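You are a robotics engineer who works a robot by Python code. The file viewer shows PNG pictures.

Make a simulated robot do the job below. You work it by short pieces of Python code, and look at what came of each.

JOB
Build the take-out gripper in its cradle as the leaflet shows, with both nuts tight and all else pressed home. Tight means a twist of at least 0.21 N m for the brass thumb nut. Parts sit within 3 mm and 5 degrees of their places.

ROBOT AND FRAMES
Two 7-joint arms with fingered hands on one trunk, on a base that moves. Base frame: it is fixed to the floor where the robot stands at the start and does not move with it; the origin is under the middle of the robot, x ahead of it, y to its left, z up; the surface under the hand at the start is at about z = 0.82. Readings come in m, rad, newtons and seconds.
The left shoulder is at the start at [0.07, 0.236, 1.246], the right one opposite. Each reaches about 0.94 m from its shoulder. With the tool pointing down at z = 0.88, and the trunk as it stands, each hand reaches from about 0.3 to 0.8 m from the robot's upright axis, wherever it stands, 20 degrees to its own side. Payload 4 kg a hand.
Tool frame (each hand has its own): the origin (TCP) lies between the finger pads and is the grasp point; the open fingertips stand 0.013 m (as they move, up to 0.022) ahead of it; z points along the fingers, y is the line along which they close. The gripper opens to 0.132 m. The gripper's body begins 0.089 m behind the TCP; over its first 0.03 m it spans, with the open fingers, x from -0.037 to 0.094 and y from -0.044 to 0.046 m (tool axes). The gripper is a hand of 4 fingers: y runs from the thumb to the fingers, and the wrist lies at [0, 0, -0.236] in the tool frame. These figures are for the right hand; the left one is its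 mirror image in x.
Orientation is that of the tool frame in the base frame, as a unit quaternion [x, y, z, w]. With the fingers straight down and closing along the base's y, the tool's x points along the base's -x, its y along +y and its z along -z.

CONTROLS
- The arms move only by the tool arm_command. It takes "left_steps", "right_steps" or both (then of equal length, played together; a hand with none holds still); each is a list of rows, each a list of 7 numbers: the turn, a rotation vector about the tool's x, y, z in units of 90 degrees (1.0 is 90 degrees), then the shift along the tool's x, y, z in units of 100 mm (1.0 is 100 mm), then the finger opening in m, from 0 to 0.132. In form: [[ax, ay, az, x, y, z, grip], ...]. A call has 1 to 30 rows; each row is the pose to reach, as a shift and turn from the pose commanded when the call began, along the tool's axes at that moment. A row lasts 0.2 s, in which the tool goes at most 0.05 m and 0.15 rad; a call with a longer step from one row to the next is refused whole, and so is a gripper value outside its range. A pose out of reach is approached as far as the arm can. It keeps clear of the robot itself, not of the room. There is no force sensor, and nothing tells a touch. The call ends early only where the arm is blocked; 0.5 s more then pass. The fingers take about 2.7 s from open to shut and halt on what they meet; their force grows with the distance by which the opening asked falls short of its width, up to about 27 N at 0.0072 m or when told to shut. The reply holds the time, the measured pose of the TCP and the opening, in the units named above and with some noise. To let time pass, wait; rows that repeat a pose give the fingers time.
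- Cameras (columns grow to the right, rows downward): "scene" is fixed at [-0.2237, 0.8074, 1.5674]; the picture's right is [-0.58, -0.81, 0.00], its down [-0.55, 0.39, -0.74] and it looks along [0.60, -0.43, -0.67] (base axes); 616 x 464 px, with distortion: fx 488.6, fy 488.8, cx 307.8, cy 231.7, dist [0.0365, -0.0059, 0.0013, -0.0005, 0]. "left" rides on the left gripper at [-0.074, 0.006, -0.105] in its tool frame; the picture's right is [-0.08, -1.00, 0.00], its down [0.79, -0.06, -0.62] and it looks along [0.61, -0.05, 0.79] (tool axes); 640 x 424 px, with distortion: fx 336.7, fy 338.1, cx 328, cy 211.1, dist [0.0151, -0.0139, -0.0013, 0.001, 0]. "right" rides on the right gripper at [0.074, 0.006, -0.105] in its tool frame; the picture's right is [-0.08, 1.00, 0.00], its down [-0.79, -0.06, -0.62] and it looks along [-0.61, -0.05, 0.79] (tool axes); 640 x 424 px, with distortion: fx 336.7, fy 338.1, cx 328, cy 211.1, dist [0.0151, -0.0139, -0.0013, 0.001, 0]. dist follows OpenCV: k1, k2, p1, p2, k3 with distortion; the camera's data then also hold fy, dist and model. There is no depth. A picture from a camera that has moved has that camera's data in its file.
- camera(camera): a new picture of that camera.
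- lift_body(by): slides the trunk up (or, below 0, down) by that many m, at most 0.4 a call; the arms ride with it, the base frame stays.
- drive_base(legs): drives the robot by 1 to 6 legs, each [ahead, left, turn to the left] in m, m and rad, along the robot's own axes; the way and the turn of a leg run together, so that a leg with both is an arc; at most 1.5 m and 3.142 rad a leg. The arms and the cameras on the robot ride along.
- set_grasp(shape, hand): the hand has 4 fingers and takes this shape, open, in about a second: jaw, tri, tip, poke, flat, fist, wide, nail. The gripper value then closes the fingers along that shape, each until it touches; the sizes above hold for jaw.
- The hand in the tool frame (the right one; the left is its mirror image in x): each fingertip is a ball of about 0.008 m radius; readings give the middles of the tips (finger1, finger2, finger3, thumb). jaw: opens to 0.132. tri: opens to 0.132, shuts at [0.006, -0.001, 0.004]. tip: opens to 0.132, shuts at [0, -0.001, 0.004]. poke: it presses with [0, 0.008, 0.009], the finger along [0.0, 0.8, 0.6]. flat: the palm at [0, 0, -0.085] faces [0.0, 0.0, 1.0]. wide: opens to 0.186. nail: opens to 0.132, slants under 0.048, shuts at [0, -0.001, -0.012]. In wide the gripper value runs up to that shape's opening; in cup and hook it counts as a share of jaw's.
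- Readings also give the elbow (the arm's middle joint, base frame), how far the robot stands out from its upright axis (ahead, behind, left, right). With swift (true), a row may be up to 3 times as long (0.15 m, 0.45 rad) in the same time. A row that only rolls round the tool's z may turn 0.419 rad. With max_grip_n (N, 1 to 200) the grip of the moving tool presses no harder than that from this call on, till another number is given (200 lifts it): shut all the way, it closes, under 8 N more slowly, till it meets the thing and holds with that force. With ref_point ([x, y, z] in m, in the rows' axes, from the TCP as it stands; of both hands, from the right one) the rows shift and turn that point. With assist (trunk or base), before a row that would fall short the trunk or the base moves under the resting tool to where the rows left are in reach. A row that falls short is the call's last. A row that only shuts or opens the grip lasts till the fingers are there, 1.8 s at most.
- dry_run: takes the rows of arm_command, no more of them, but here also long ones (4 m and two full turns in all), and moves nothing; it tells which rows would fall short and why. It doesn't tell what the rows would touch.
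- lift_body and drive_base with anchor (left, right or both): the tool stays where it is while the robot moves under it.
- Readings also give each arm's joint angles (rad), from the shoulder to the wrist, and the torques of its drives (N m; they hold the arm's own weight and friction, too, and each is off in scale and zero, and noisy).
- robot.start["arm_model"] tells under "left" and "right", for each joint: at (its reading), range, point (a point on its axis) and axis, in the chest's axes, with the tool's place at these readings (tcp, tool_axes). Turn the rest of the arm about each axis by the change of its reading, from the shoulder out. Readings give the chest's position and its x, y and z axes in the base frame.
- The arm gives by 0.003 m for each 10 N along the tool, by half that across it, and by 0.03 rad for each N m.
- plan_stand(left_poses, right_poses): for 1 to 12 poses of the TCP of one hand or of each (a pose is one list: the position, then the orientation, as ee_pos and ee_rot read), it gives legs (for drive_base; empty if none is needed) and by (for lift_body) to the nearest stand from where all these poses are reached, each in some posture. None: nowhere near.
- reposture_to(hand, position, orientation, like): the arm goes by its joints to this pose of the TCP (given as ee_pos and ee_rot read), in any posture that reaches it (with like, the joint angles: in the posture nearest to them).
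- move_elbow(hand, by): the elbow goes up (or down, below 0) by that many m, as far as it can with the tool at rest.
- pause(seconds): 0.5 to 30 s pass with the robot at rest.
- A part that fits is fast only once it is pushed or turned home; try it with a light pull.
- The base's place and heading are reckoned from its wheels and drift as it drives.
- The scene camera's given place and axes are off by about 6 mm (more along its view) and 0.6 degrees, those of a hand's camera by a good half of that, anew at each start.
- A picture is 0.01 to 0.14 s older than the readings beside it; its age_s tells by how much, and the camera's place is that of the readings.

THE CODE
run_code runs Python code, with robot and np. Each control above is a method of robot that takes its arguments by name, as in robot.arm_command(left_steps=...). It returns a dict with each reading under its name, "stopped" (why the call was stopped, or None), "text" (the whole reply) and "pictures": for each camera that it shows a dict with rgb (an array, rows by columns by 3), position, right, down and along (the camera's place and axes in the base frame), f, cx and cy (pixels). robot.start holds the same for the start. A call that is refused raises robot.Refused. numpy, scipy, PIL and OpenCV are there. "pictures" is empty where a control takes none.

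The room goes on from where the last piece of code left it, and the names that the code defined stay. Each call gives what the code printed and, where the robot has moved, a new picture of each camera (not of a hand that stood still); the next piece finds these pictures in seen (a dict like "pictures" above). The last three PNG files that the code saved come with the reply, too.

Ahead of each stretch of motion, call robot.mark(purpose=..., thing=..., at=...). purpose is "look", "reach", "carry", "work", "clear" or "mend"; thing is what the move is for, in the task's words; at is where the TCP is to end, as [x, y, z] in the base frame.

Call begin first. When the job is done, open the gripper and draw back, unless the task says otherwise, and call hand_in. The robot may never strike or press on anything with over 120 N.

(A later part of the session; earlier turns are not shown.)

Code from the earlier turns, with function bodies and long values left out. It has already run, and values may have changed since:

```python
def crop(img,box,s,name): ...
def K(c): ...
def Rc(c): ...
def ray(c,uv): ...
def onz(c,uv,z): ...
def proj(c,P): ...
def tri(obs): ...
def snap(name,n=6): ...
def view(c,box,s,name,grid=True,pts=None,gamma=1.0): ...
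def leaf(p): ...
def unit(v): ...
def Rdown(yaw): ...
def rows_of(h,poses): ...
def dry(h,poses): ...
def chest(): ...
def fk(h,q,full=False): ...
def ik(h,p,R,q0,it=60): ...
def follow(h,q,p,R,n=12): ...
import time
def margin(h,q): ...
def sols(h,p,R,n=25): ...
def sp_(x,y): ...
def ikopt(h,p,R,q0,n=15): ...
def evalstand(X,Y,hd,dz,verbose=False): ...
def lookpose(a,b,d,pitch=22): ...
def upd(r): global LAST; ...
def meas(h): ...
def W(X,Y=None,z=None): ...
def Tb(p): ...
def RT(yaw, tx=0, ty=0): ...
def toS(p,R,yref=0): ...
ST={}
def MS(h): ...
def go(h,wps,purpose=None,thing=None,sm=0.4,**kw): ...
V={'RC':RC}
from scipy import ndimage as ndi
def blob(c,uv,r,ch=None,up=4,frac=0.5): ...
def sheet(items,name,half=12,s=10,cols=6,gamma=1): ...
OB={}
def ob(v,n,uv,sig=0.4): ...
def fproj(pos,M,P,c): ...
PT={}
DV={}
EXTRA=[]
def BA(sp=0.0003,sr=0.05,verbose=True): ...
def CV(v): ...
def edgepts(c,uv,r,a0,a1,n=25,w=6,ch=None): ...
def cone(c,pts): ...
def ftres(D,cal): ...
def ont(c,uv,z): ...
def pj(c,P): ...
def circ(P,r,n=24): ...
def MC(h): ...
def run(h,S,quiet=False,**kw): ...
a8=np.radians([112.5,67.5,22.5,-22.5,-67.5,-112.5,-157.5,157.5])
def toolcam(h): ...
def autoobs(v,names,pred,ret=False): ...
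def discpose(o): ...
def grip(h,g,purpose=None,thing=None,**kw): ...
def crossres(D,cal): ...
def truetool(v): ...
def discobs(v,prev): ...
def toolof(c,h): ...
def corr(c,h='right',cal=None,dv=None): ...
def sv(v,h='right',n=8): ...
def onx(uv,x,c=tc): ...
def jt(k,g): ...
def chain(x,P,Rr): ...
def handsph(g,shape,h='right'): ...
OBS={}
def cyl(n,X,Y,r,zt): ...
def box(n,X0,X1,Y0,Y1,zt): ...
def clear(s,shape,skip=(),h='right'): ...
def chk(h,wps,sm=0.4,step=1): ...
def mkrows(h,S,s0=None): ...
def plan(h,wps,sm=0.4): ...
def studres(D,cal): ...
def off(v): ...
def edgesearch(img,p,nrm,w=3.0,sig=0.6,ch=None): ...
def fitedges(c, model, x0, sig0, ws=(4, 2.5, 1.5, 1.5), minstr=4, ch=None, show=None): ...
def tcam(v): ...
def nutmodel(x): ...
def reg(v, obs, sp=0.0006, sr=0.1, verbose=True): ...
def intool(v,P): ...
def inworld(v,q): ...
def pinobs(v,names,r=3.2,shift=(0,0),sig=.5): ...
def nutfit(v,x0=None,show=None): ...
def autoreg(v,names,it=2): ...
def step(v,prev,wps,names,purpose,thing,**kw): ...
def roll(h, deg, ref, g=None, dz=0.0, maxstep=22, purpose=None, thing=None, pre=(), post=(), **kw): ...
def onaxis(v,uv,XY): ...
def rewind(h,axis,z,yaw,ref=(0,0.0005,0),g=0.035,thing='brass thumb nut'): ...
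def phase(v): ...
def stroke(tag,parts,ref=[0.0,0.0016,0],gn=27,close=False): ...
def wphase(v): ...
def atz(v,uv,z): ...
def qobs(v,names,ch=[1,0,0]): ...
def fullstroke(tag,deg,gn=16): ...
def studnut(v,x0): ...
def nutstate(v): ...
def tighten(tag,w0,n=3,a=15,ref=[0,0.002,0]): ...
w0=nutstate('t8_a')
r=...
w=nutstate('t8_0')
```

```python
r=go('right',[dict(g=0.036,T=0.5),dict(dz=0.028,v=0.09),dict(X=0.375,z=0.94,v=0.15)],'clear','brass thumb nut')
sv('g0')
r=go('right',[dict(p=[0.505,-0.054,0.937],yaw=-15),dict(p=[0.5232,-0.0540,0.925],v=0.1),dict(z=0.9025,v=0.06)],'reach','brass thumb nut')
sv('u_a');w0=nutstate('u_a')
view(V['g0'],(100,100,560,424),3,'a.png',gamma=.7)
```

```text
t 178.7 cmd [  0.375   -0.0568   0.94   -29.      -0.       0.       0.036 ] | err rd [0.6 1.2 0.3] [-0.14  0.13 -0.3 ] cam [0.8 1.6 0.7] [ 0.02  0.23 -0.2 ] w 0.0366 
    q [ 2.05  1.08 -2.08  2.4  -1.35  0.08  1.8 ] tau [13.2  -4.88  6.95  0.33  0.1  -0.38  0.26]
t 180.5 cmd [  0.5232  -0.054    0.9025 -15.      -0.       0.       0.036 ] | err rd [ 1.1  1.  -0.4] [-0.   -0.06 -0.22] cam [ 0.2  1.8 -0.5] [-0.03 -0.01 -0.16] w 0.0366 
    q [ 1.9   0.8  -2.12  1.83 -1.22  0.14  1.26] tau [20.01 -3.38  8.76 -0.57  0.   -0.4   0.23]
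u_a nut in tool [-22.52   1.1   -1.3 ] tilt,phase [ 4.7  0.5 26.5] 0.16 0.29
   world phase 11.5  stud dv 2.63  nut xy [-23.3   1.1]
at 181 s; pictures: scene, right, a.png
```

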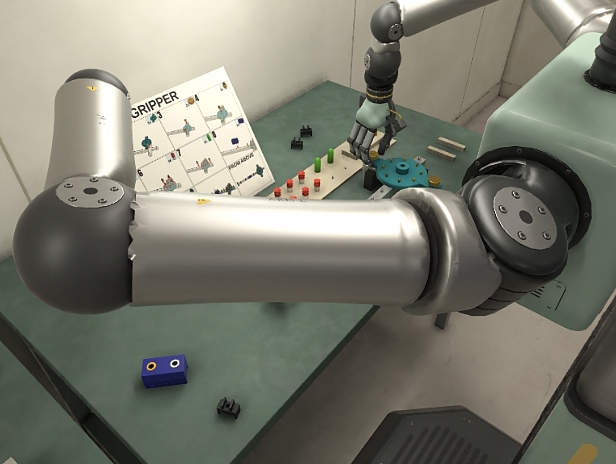

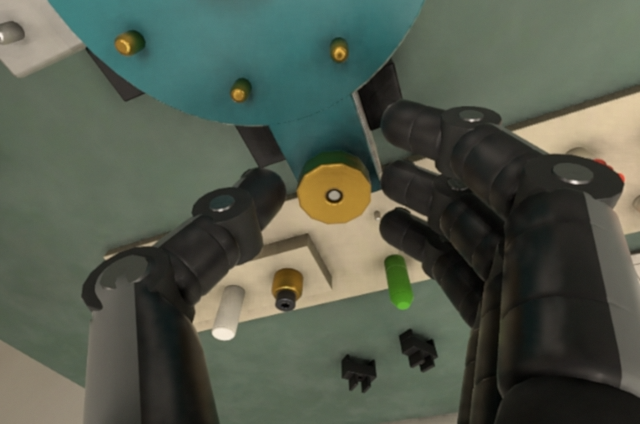

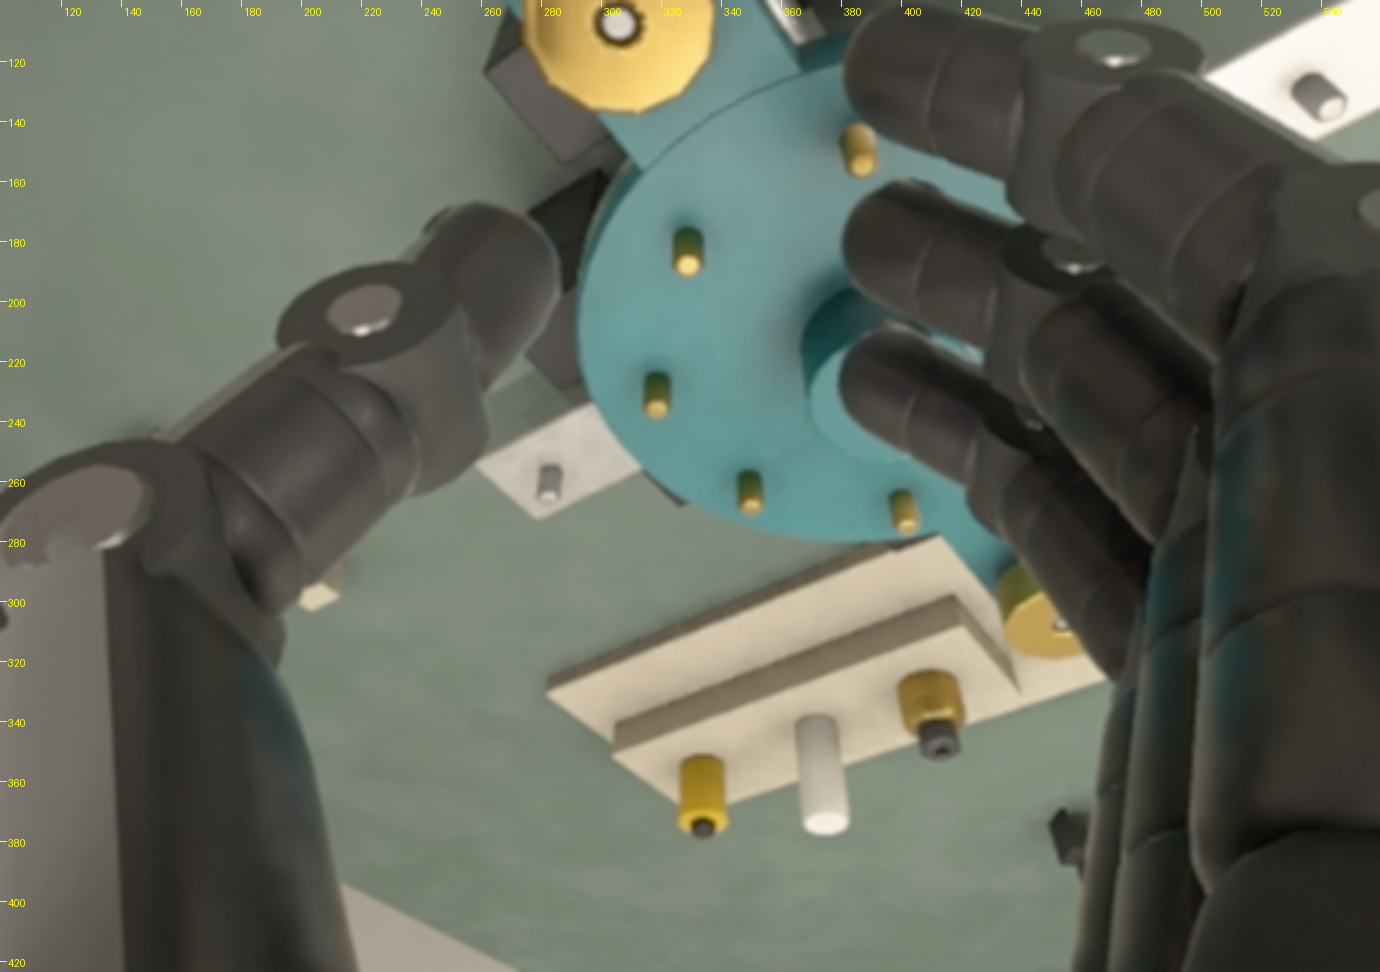

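```python
def nutstate(v,seed=None):
    c=V[v];best=None
    for s in ([seed] if seed is not None else [[0,.002,-.0005],[-.003,.002,-.0005],[-.006,.002,-.0005]]):
        for a in [3,11,18,26]:
            res=fitedges(tcam(v),nutmodel,[*s,0,0,np.radians(a),.0105,.0135],[.002,.002,.0015,.03,.03,.2,1e-6,5e-5]);sc=res[2]/res[3]**3
            if best is None or sc<best[0]: best=(sc,res)
    x=best[1][0];uv=proj(tcam(v),x[:3]);b=blob(c,uv,5,[-0.5,0,1])
    w=(np.degrees(x[5])-toS(*toolof(c,'right'),c['cmd'][3])[3])%30;print('   world phase %.1f  stud dv %.2f  nut xy'%(w,(uv-b)[1]),(atz(v,uv,-.0005)[:2]*1e3).round(1),'ok',round(best[1][3],2));return w
w0=nutstate('u_a',[0,.0008,-.001])
r=roll('right',18,[0,0.001,0],g=0.015,pre=[0.015],dz=-0.0003,maxstep=7,purpose='work',thing='brass thumb nut',max_grip_n=27);sv('u_0');w=nutstate('u_0');print('turned',(w-w0+3)%30-3,r['right_fingertips'])
sheet([(v,V[v],(335,192)) for v in ['u_a','u_0']],'a.png',half=70,s=5,gamma=.7)
```

```text
world phase 29.7  stud dv 0.70  nut xy [-0.9  0.6] ok 1.0
t 182.6 cmd [  0.5229  -0.0539   0.9022 -33.      -0.       0.       0.015 ] | err rd [-1.3 -0.4  1.1] [ 0.75 -0.26 -0.01] cam [-1.5  0.8  1.8] [ 0.73 -0.03  0.13] w 0.0181 
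    q [ 1.89  0.81 -2.1   1.83 -1.23  0.14  1.56] tau [21.84 -3.97 10.62 -2.8   1.22 -1.66  0.47]
   world phase 29.8  stud dv 0.77  nut xy [-2.6  3.1] ok 0.89
turned 0.0213193765548354 [[0.0229, 0.0078, 0.002], [-0.0004, 0.0235, 0.0069], [-0.0231, 0.0071, 0.0002], [0.0003, -0.0167, 0.0028]]
at 183 s; pictures: scene, right, a.png
```

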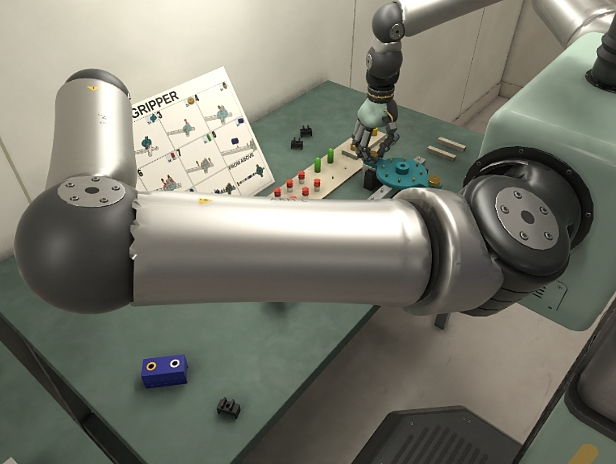

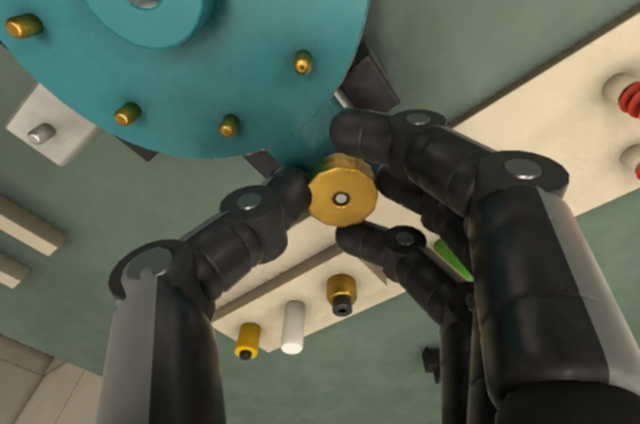

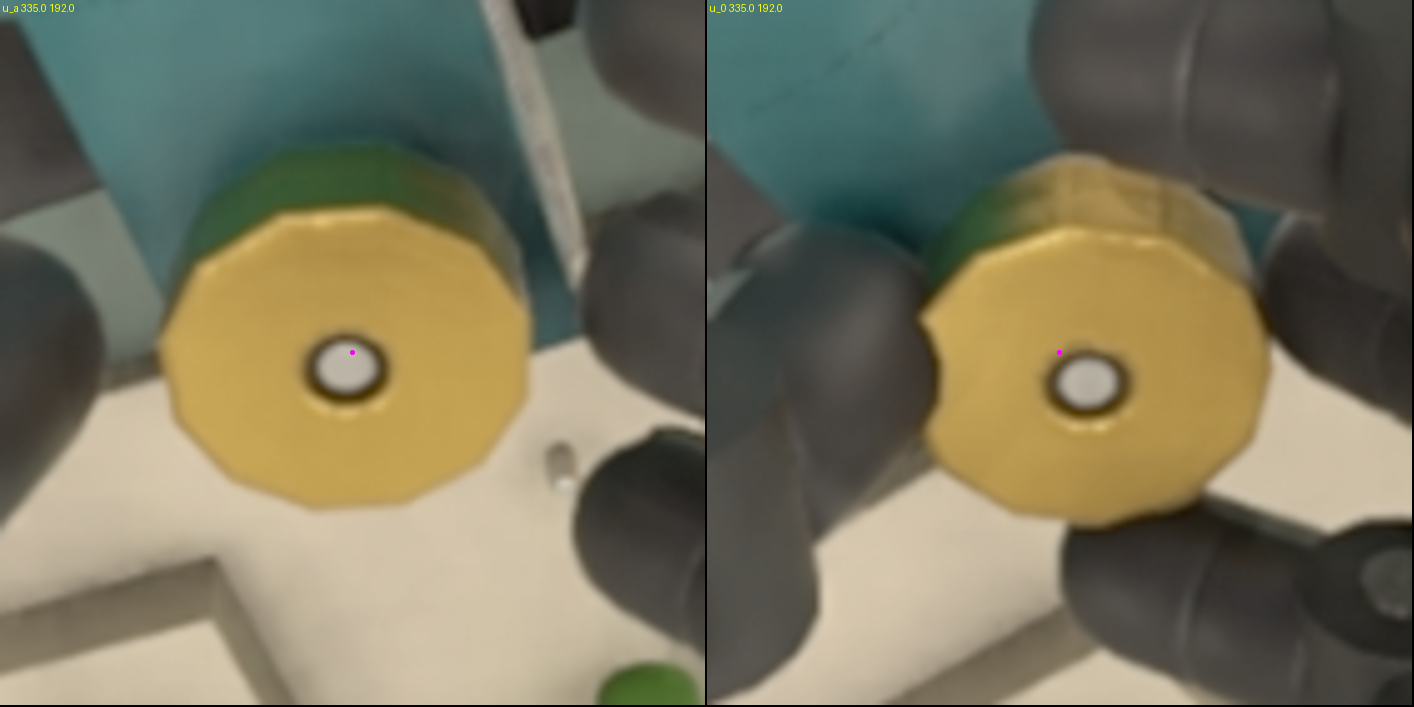

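```python
r=go('right',[dict(g=0.036,T=0.5),dict(dz=0.025,v=0.09),dict(X=0.545,Y=-0.07,z=0.945,yaw=-48,g=0.05,v=0.15)],'clear','brass thumb nut')
sv('g1v')
robot.mark(purpose='reach',thing='big brass fitting',at=[float(x) for x in W(PT['b1'])])
r=upd(robot.set_grasp(shape='tip',hand='right'));ST['right'][6]=0.132
view(V['g1v'],(0,0,640,424),2.4,'a.png',gamma=.7,pts=pj(corr(V['g1v']),np.array([PT[n] for n in ['P1','P2','P3','P4','H','b1','peg7','studF','g2']])))
view(V['u_a'],(180,220,460,400),5,'b.png',gamma=.7)
```

```text
t 185.5 cmd [  0.545  -0.07    0.945 -48.     -0.      0.      0.05 ] | err rd [-0.7  1.2  1.6] [ 0.12 -0.02 -0.26] cam [0.5 1.7 0.7] [ 0.09 -0.03 -0.13] w 0.0491 
    q [ 1.97  0.8  -2.09  1.75 -1.3   0.22  1.75] tau [19.49 -3.78  9.17 -0.68 -0.08 -0.4   0.16]
at 186 s; pictures: scene, right, a.png, b.png
```

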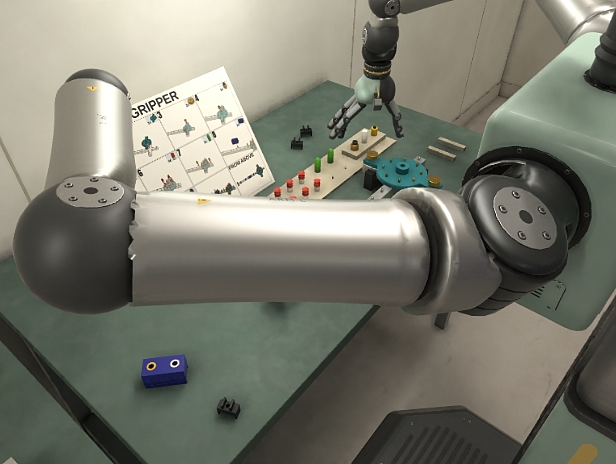

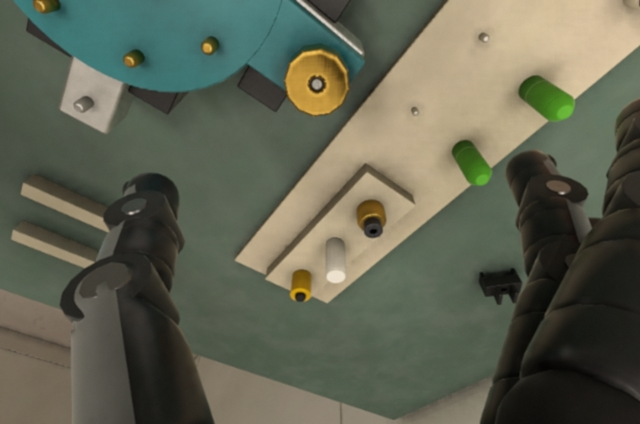

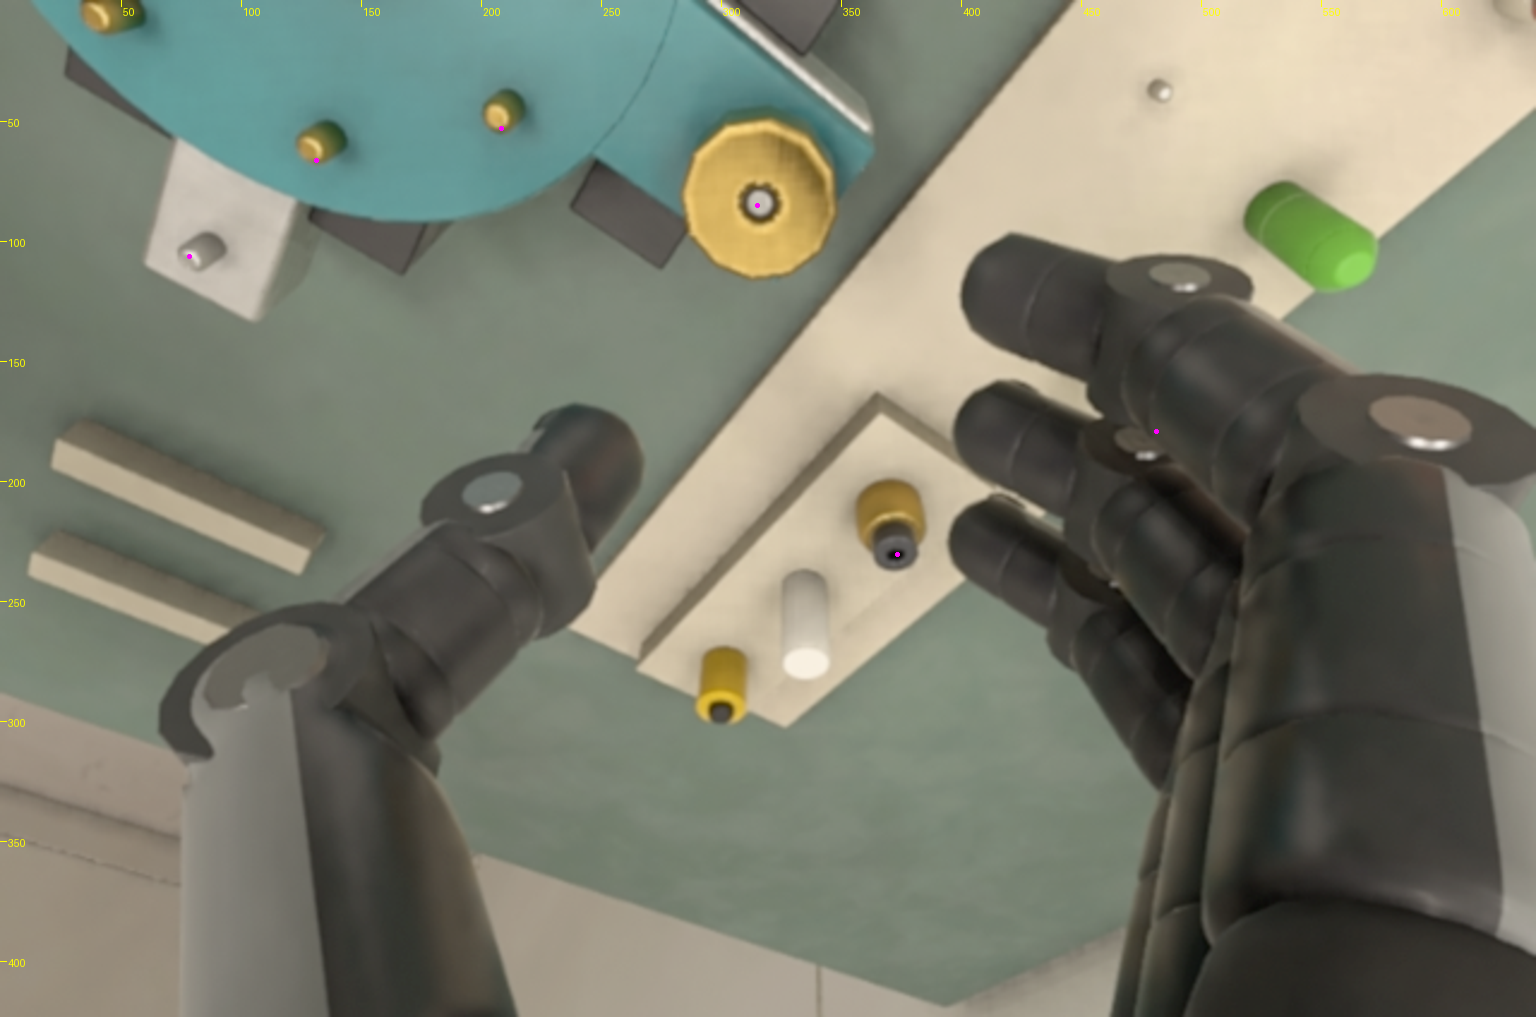

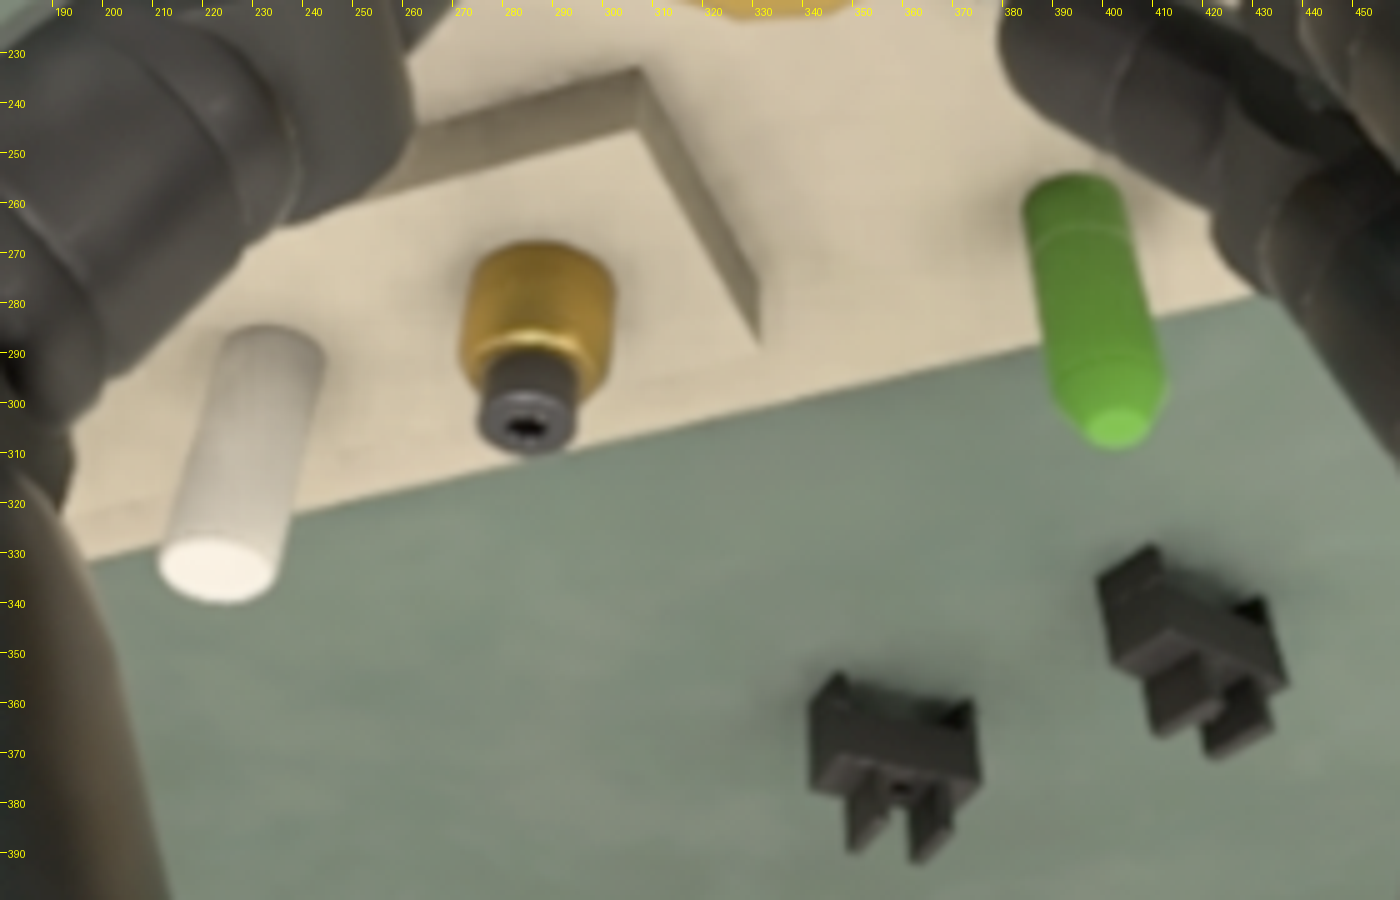

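```python
def discpts(cx,cy,yaw,zp=.8957):
    D={'Q%d'%i:np.array([cx+.045*np.cos(a+yaw),cy+.045*np.sin(a+yaw),zp]) for i,a in enumerate(a8)};D['QH']=np.array([cx,cy,zp+.0078]);return D
PT.update(discpts(0.4395,-0.0544,np.radians(.7)))
def findpin(v,n,search=6):
    c=CV(v);uv=pj(c,PT[n]);dist=np.linalg.norm(W(PT[n])-c['position']);r_=337*.002/dist
    g=ndi.gaussian_filter(V[v]['rgb'][:,:,0].astype(float)+.3*V[v]['rgb'][:,:,1]-.8*V[v]['rgb'][:,:,2],r_*.6)
    u0,v0=np.round(uv).astype(int);ya,xa=max(v0-search,0),max(u0-search,0);w=g[ya:v0+search+1,xa:u0+search+1];j,i=np.unravel_index(w.argmax(),w.shape)
    return blob(V[v],(xa+i,ya+j),r_,[1,0,0])
VIS={'t7_a':[0,1,2,3,4,5,6,7],'t8_a':[2,3,4,5,6,7],'g0':[3,4,5,6,7],'u_a':[2,3,4],'g1v':[3,4]}
its=[]
for v in VIS:
    DV[v]=np.zeros(6)
    for i in VIS[v]:
        n='Q%d'%i;b=findpin(v,n);ob(v,n,b,.5);its.append((v+n,V[v],b))
for v in ['t7_a','t8_a']: b=blob(V[v],pj(CV(v),PT['QH']),8);ob(v,'QH',b,.5);its.append((v+'H',V[v],b))
for v,n,uv in [('u_a','b1',(285,304.8)),('u_a','white',(222.7,333.6)),('u_a','g2',(402.2,305)),('u_a','rk2',(307,245.4)),('u_a','rk1',(331.6,288.8)),('g1v','b1',(372.5,230)),('g1v','white',(335,275.3)),('g1v','b2',(299.5,296.5)),('g1v','rk2',(366.5,171.3)),('g1v','g1',(563.7,110.5)),('g1v','peg7',(78.5,106.5)),('g0','b1',(412.5,348.7)),('g0','white',(374.7,374)),('g0','b2',(333.7,376)),('g0','rk2',(419.5,308)),('g0','rk1',(439.5,330.7)),('g0','peg7',(282.3,265)),('RC','white',(67.6,129.6)),('RC','b2',(33,128.3)),('u_a','tpin',(378,218))]:
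    ob(v,n,uv,.6);its.append((v+n,V[v],np.array(uv)))
sheet(its,'a.png',half=12,s=6,cols=10,gamma=.7)
```

```text
at 186 s; pictures: a.png
```

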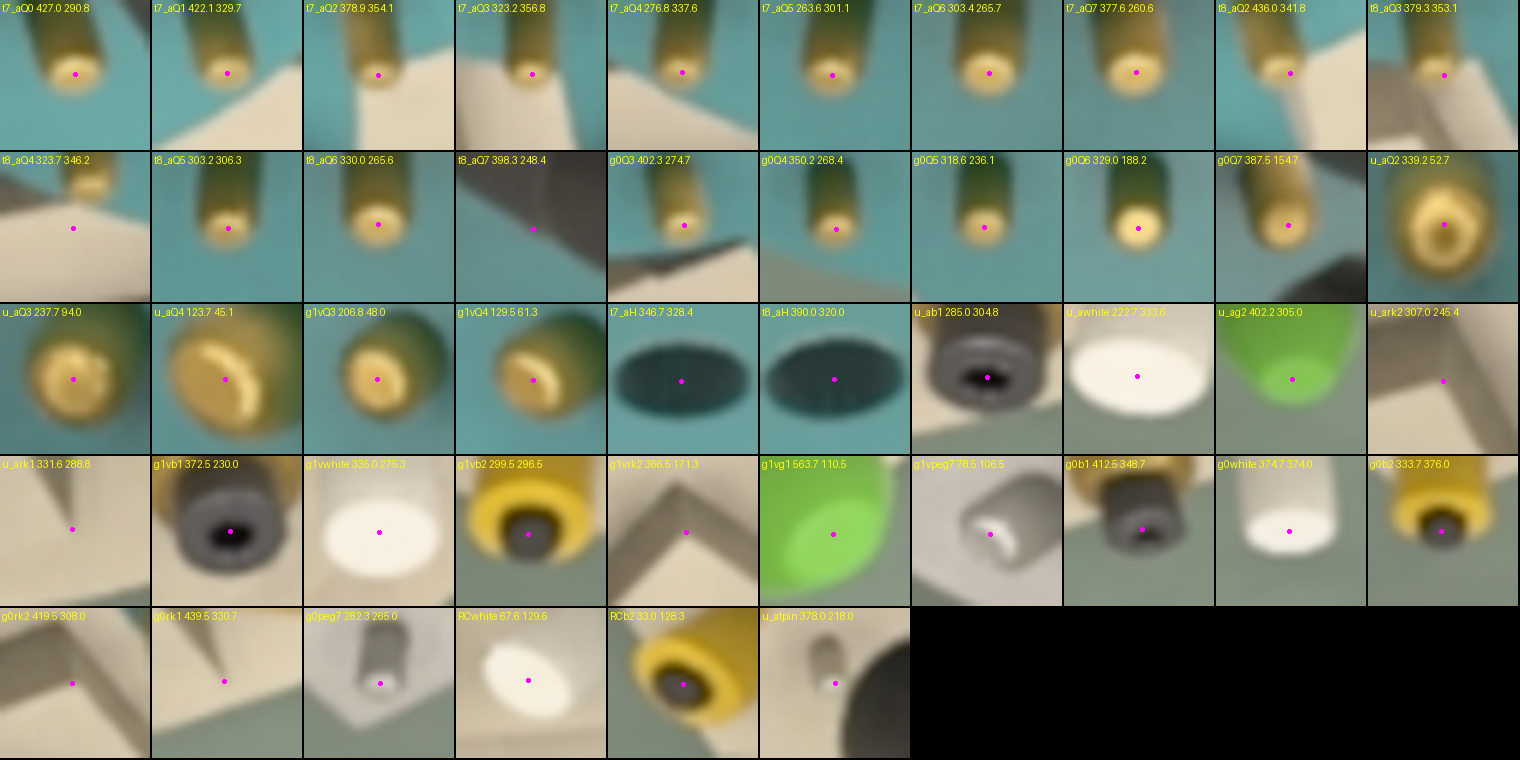

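```python
for k in [('t8_a','Q2'),('t8_a','Q3'),('t8_a','Q4'),('t8_a','Q7'),('g1v','peg7'),('g0','peg7'),('m4','peg7'),('m4','bN')]: OB.pop(k,None)
for v,n,uv in [('g1v','b1',(372.5,230.8)),('g1v','white',(335.2,276.2)),('g1v','b2',(299.7,297)),('g1v','rk2',(366.3,171.8)),('g1v','g1',(564,111.3)),('g1v','peg7b',(77.8,107.3)),('g0','peg7b',(282.2,265.4)),('g0','b1',(413,349.6)),('u_a','b1',(284.8,305.2)),('u_a','Q2',(339.2,54)),('u_a','Q4',(122.5,45.8)),('g1v','Q4',(128.7,61.8)),('u_a','tpin',(377.6,218.3)),('RC','white',(67.6,130.1)),('RC','b2',(33,128.8))]: ob(v,n,uv,.6)
KEEP=['RC','d1','d2','d3','d5','d6','d8','e1','n1','n2','n4','m1','t7_a','t8_a','g0','u_a','g1v']
for k in list(OB):
    if k[0] not in KEEP: OB.pop(k)
def rigid(D,cal):
    ns=[i for i in range(8) if 'Q%d'%i in D];Q=Tb(np.array([D['Q%d'%i] for i in ns]));M=.045*np.exp(1j*a8[ns]);z=Q[:,0]+1j*Q[:,1]
    rot=np.sum((z-z.mean())*np.conj(M-M.mean()));rot/=abs(rot);c0=z.mean()-rot*M.mean();e=z-(c0+rot*M);H=Tb(D['QH'])
    global DFIT;DFIT=(c0.real,c0.imag,np.angle(rot),Q[:,2].mean())
    return np.r_[e.real/.00015,e.imag/.00015,(Q[:,2]-Q[:,2].mean())/.0002,(H[0]-c0.real)/.00015,(H[1]-c0.imag)/.00015,(H[2]-Q[:,2].mean()-.0075)/.0003]
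EXTRA[:]=[ftres,crossres,studres,rigid]
t0=time.time()
for n in BA(sp=.0006,sr=.08):
    if n[0] in 'Qbwgrp': print(n,PT[n])
print(DFIT,np.degrees(DFIT[2]),time.time()-t0)
PT.update(discpts(*DFIT))
```

```text
right cal mm [-2.03 -1.98  2.78] deg [-0.11 -0.23  0.01] sd [0.29 0.32 0.5 ] [0.08 0.08 0.09]
left cal mm [-0.  0.  0.] deg [-0. -0.  0.] sd [3. 3. 3.] [0.35 0.35 0.35]
RC rms 0.19 dv [0.01 0.16 0.33] [ 0.   -0.04 -0.07] []
d1 rms 0.21 dv [ 0.44 -0.37  0.52] [-0.02 -0.05 -0.02] []
d2 rms 0.11 dv [ 0.31 -0.31 -0.11] [-0.   -0.01 -0.  ] []
d3 rms 0.12 dv [-0.69  0.23  0.07] [0. 0. 0.] []
d5 rms 0.83 dv [ 0.09 -0.05 -0.53] [ 0.01 -0.01  0.04] [('sNb', [2.2, 0.5]), ('sFb', [-2.0, 0.7])]
d6 rms 0.3 dv [-0.88  0.12 -0.08] [-0.    0.04  0.02] []
d8 rms 0.26 dv [0.52 0.25 0.44] [ 0.    0.01 -0.  ] []
e1 rms 0.19 dv [ 0.2  -0.04  0.32] [ 0.02  0.   -0.  ] []
g0 rms 0.2 dv [-0.05 -0.46  0.01] [0.02 0.01 0.03] []
g1v rms 0.16 dv [ 0.52  0.13 -0.5 ] [ 0.01 -0.01 -0.  ] []
m1 rms 0.12 dv [-0.22  0.22  0.19] [-0.   -0.    0.01] []
n1 rms 0.16 dv [ 0.22 -0.12 -1.  ] [0.   0.   0.05] []
n2 rms 0.31 dv [ 0.05  0.08 -0.32] [-0.03 -0.   -0.02] []
n4 rms 0.4 dv [-0.05  0.07  0.16] [ 0.   -0.    0.01] [('P5', [1.2, 0.8])]
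t7_a rms 0.11 dv [-0.57  0.88 -0.16] [ 0.01 -0.01  0.01] []
t8_a rms 0.06 dv [ 0.13 -0.34  0.11] [-0.   -0.   -0.01] []
u_a rms 0.23 dv [ 0.18 -0.4   0.23] [-0.03 -0.01 -0.02] []
b1 [ 0.6249 -0.1212  0.8656]
rk1 [ 0.6495 -0.0964  0.8403]
rk2 [ 0.5998 -0.0968  0.8412]
bN [ 0.3574 -0.0217  0.8683]
bF [ 0.5204 -0.0189  0.8682]
peg7 [ 0.4408 -0.1377  0.8859]
g2 [ 0.6489 -0.0464  0.8669]
g1 [0.6482 0.0089 0.8666]
Q2 [ 0.4809 -0.0358  0.8968]
Q3 [ 0.4815 -0.0701  0.8967]
Q4 [ 0.4578 -0.0951  0.8968]
Q5 [ 0.4234 -0.0959  0.8969]
Q6 [ 0.3985 -0.0721  0.8969]
Q7 [ 0.3977 -0.0376  0.8969]
QH [ 0.4397 -0.0539  0.9044]
white [ 0.6261 -0.1663  0.8769]
b2 [ 0.6266 -0.2159  0.8659]
peg7b [ 0.4412 -0.1387  0.8849]
(np.float64(0.43966860001002517), np.float64(-0.05391304945619509), np.float64(0.022785133942604372), np.float64(0.8968295647367035)) 1.3054920105515082 49.5209379196167
at 186 s; pictures: none, as the robot has not moved
```

```python
def revpts(c,P,prof,tilt=(0,0),n=36):
    out=[]
    for dz,r_ in prof: out.append(circ(np.array(P)+[0,0,dz],r_,n))
    return pj(c,np.concatenate(out))
ims=[]
for v in ['u_a','g1v','e1']:
    c=CV(v);uv=pj(c,PT['b1']+[0,0,-.012]);ims.append((v,V[v],np.r_[[uv],revpts(c,PT['b1'],[(0,.0065),(-.009,.0105),(-.0248,.011)],n=16)]))
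sheet(ims,'a.png',half=30,s=8,gamma=.7)
for k in ['nut1','studF','studN']: OBS.pop(k,None)
cyl('nutN',.3545,-.0562,.014,.904);box('rack',.6,.651,-.24,-.096,.841);cyl('white',.626,-.166,.008,.877);cyl('b2',.6266,-.216,.009,.866);cyl('g1',.648,.009,.008,.867);cyl('g2',.649,-.046,.008,.867)
print([(y,)+clear(np.r_[PT['b1'][:2],.856,y,0,0,.030],'tip',['b1','rack']) for y in range(-120,30,10)])
print([(y,)+clear(np.r_[PT['QH'][:2],.9196,y,0,0,.030],'tip',['hub']) for y in range(-120,30,10)])
```

```text
[(-120, np.float64(22.0), 'white'), (-110, np.float64(26.3), 'white'), (-100, np.float64(30.2), 'white'), (-90, np.float64(33.8), 'white'), (-80, np.float64(29.9), 'white'), (-70, np.float64(25.8), 'white'), (-60, np.float64(16.1), 'g2'), (-50, np.float64(3.0), 'g2'), (-40, np.float64(-9.9), 'g2'), (-30, np.float64(-9.9), 'g2'), (-20, np.float64(-3.2), 'white'), (-10, np.float64(-8.1), 'white'), (0, np.float64(-15.4), 'g2'), (10, np.float64(-8.7), 'white'), (20, np.float64(-4.8), 'white')]
[(-120, np.float64(4.7), 'nutF'), (-110, np.float64(3.1), 'nutF'), (-100, np.float64(3.1), 'nutF'), (-90, np.float64(6.9), 'nutF'), (-80, np.float64(3.1), 'nutF'), (-70, np.float64(3.1), 'nutF'), (-60, np.float64(4.1), 'nutF'), (-50, np.float64(13.8), 'nutF'), (-40, np.float64(17.9), 'pin5'), (-30, np.float64(16.4), 'pin5'), (-20, np.float64(16.0), 'pin5'), (-10, np.float64(16.7), 'pin5'), (0, np.float64(18.1), 'disc'), (10, np.float64(16.9), 'pin4'), (20, np.float64(16.0), 'pin4')]
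at 186 s; pictures: a.png
```

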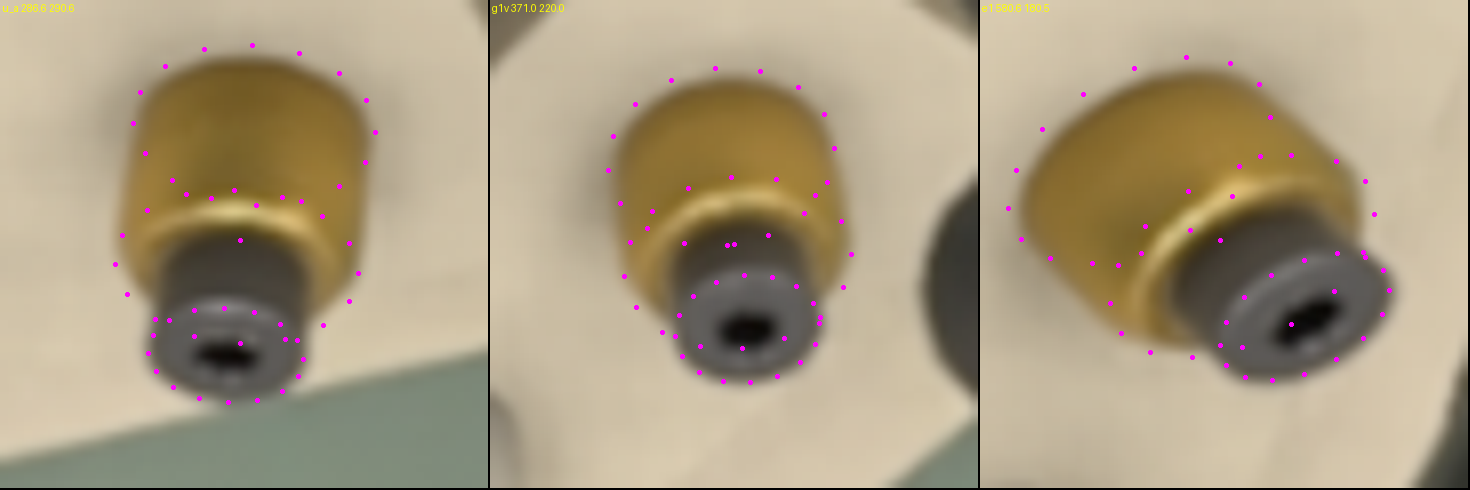

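```python
O0=np.array([.0009,.0009,.0005])
p=PT['b1'].copy()
r=go('right',[dict(p=[p[0]-O0[0],p[1]-O0[1],0.905],yaw=-66,g=0.036,v=0.12),dict(z=0.875,g=0.030,v=0.1),dict(z=0.8550-O0[2],v=0.05)],'reach','big brass fitting')
sv('b_1');c=corr(V['b_1'])
view(V['b_1'],(200,60,500,330),4,'a.png',gamma=.7,pts=np.r_[revpts(c,PT['b1'],[(0,.0065),(-.0245,.010)],n=16),pj(c,np.array([PT[n] for n in ['white','b2','rk1','rk2']]))])
```

```text
t 190.5 cmd [  0.624   -0.1221   0.8545 -66.      -0.       0.       0.03  ] | err rd [ 0.5 -0.7  1.4] [ 0.07  0.27 -0.38] cam [2.  0.4 0.3] [-0.21  0.33 -0.4 ] w 0.0297 
    q [ 1.74  0.67 -2.13  1.26 -1.16  0.25  1.77] tau [22.34 -2.87  7.53 -1.88  0.02 -0.39  0.12]
at 191 s; pictures: scene, right, a.png
```

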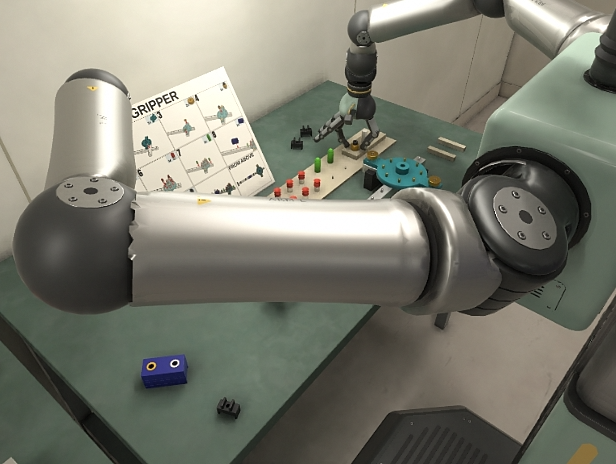

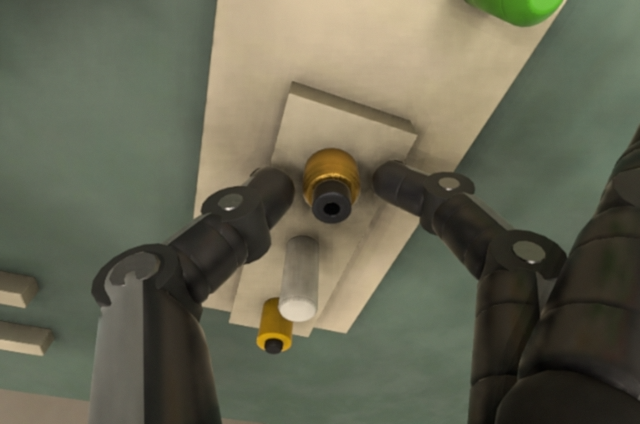

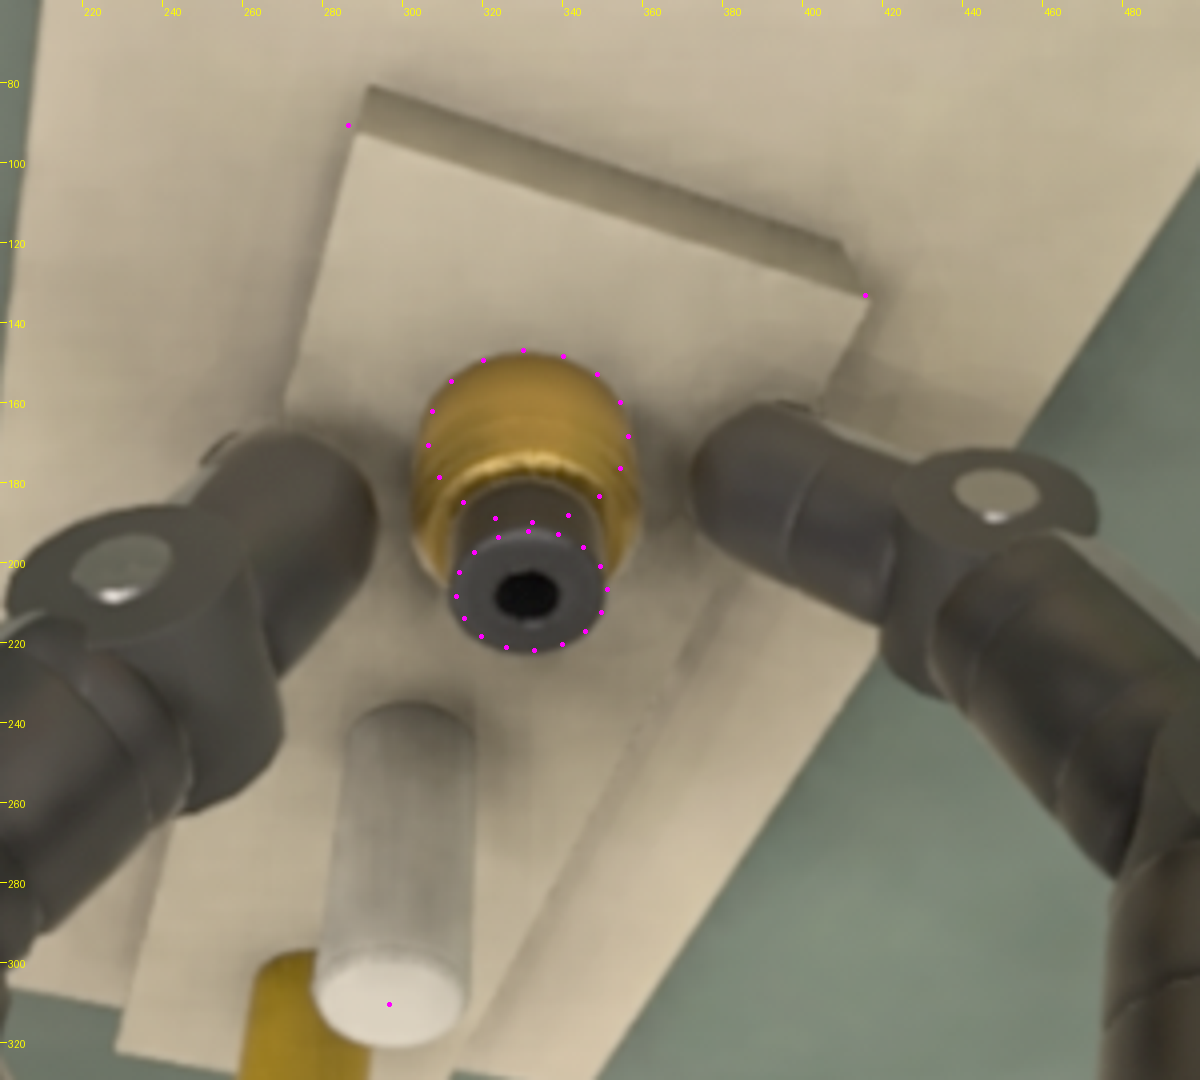

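```python
reg('b_1',[(PT['b1'],(331,207.6),.4),(PT['white'],(296.5,310.3),.5),(PT['rk1'],(416.6,134.2),.8),(PT['rk2'],(288.2,92.3),.8)]);off('b_1');print(intool('b_1',PT['b1'])*1e3)
r=grip('right',0.010,max_grip_n=20);print(r['right_fingertips']);sv('b_2')
r=go('right',[dict(dz=0.022,v=0.05),dict(z=0.93,v=0.15),dict(X=0.58,Y=-0.11,z=0.955,yaw=-60),dict(X=0.46,Y=-0.06,z=0.952,yaw=-45),dict(X=0.4388,Y=-0.0548,z=0.940,v=0.1)],'carry','big brass fitting')
sv('b_3');print(r['right_fingertips'])
view(V['b_2'],(260,110,420,260),5,'a.png',gamma=.7)
view(V['b_3'],(180,20,500,300),4,'b.png',gamma=.7,pts=pj(corr(V['b_3']),np.array([PT['Q%d'%i] for i in range(8)]+[PT['QH']])))
```

```text
b_1 dv [-0.07  0.37  0.34] [-0.02  0.05  0.03] res [[0.9, 0.3], [-0.1, 0.0], [-1.3, -0.4], [-1.8, -0.8]]
true-cmd [1.25 0.22 1.21] [-0.04  0.25 -0.4 ]
[ 0.6808 -0.0368 -9.9211]
t 191.6 cmd [  0.624   -0.1221   0.8545 -66.      -0.       0.       0.01  ] | err rd [ 0.6 -0.6  1.1] [ 0.07  0.11 -0.4 ] cam [2.1 0.5 0. ] [-0.19  0.19 -0.43] w 0.02 
    q [ 1.73  0.67 -2.13  1.26 -1.16  0.25  1.77] tau [22.28 -1.74  7.6  -1.45  0.14 -0.39  0.18]
[[0.0234, 0.0983, -0.0085], [0.0002, 0.0162, 0.0048], [-0.0227, 0.0976, -0.0069], [0.0004, -0.0191, 0.0039]]
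t 194.5 cmd [  0.4388  -0.0548   0.94   -45.      -0.       0.       0.01  ] | err rd [2.  0.3 1. ] [-0.27 -0.1   0.06] cam [1.  0.7 0.6] [-0.3   0.09  0.06] w 0.0185 
    q [ 2.06  0.96 -2.14  2.18 -1.28  0.14  1.96] tau [15.71 -5.11  8.27 -1.27  0.13 -0.31  0.15]
[[0.0225, 0.0779, 0.0026], [0.0007, 0.0148, 0.0049], [-0.0225, 0.0783, 0.0042], [0.001, -0.0179, 0.0026]]
at 195 s; pictures: scene, right, a.png, b.png
```

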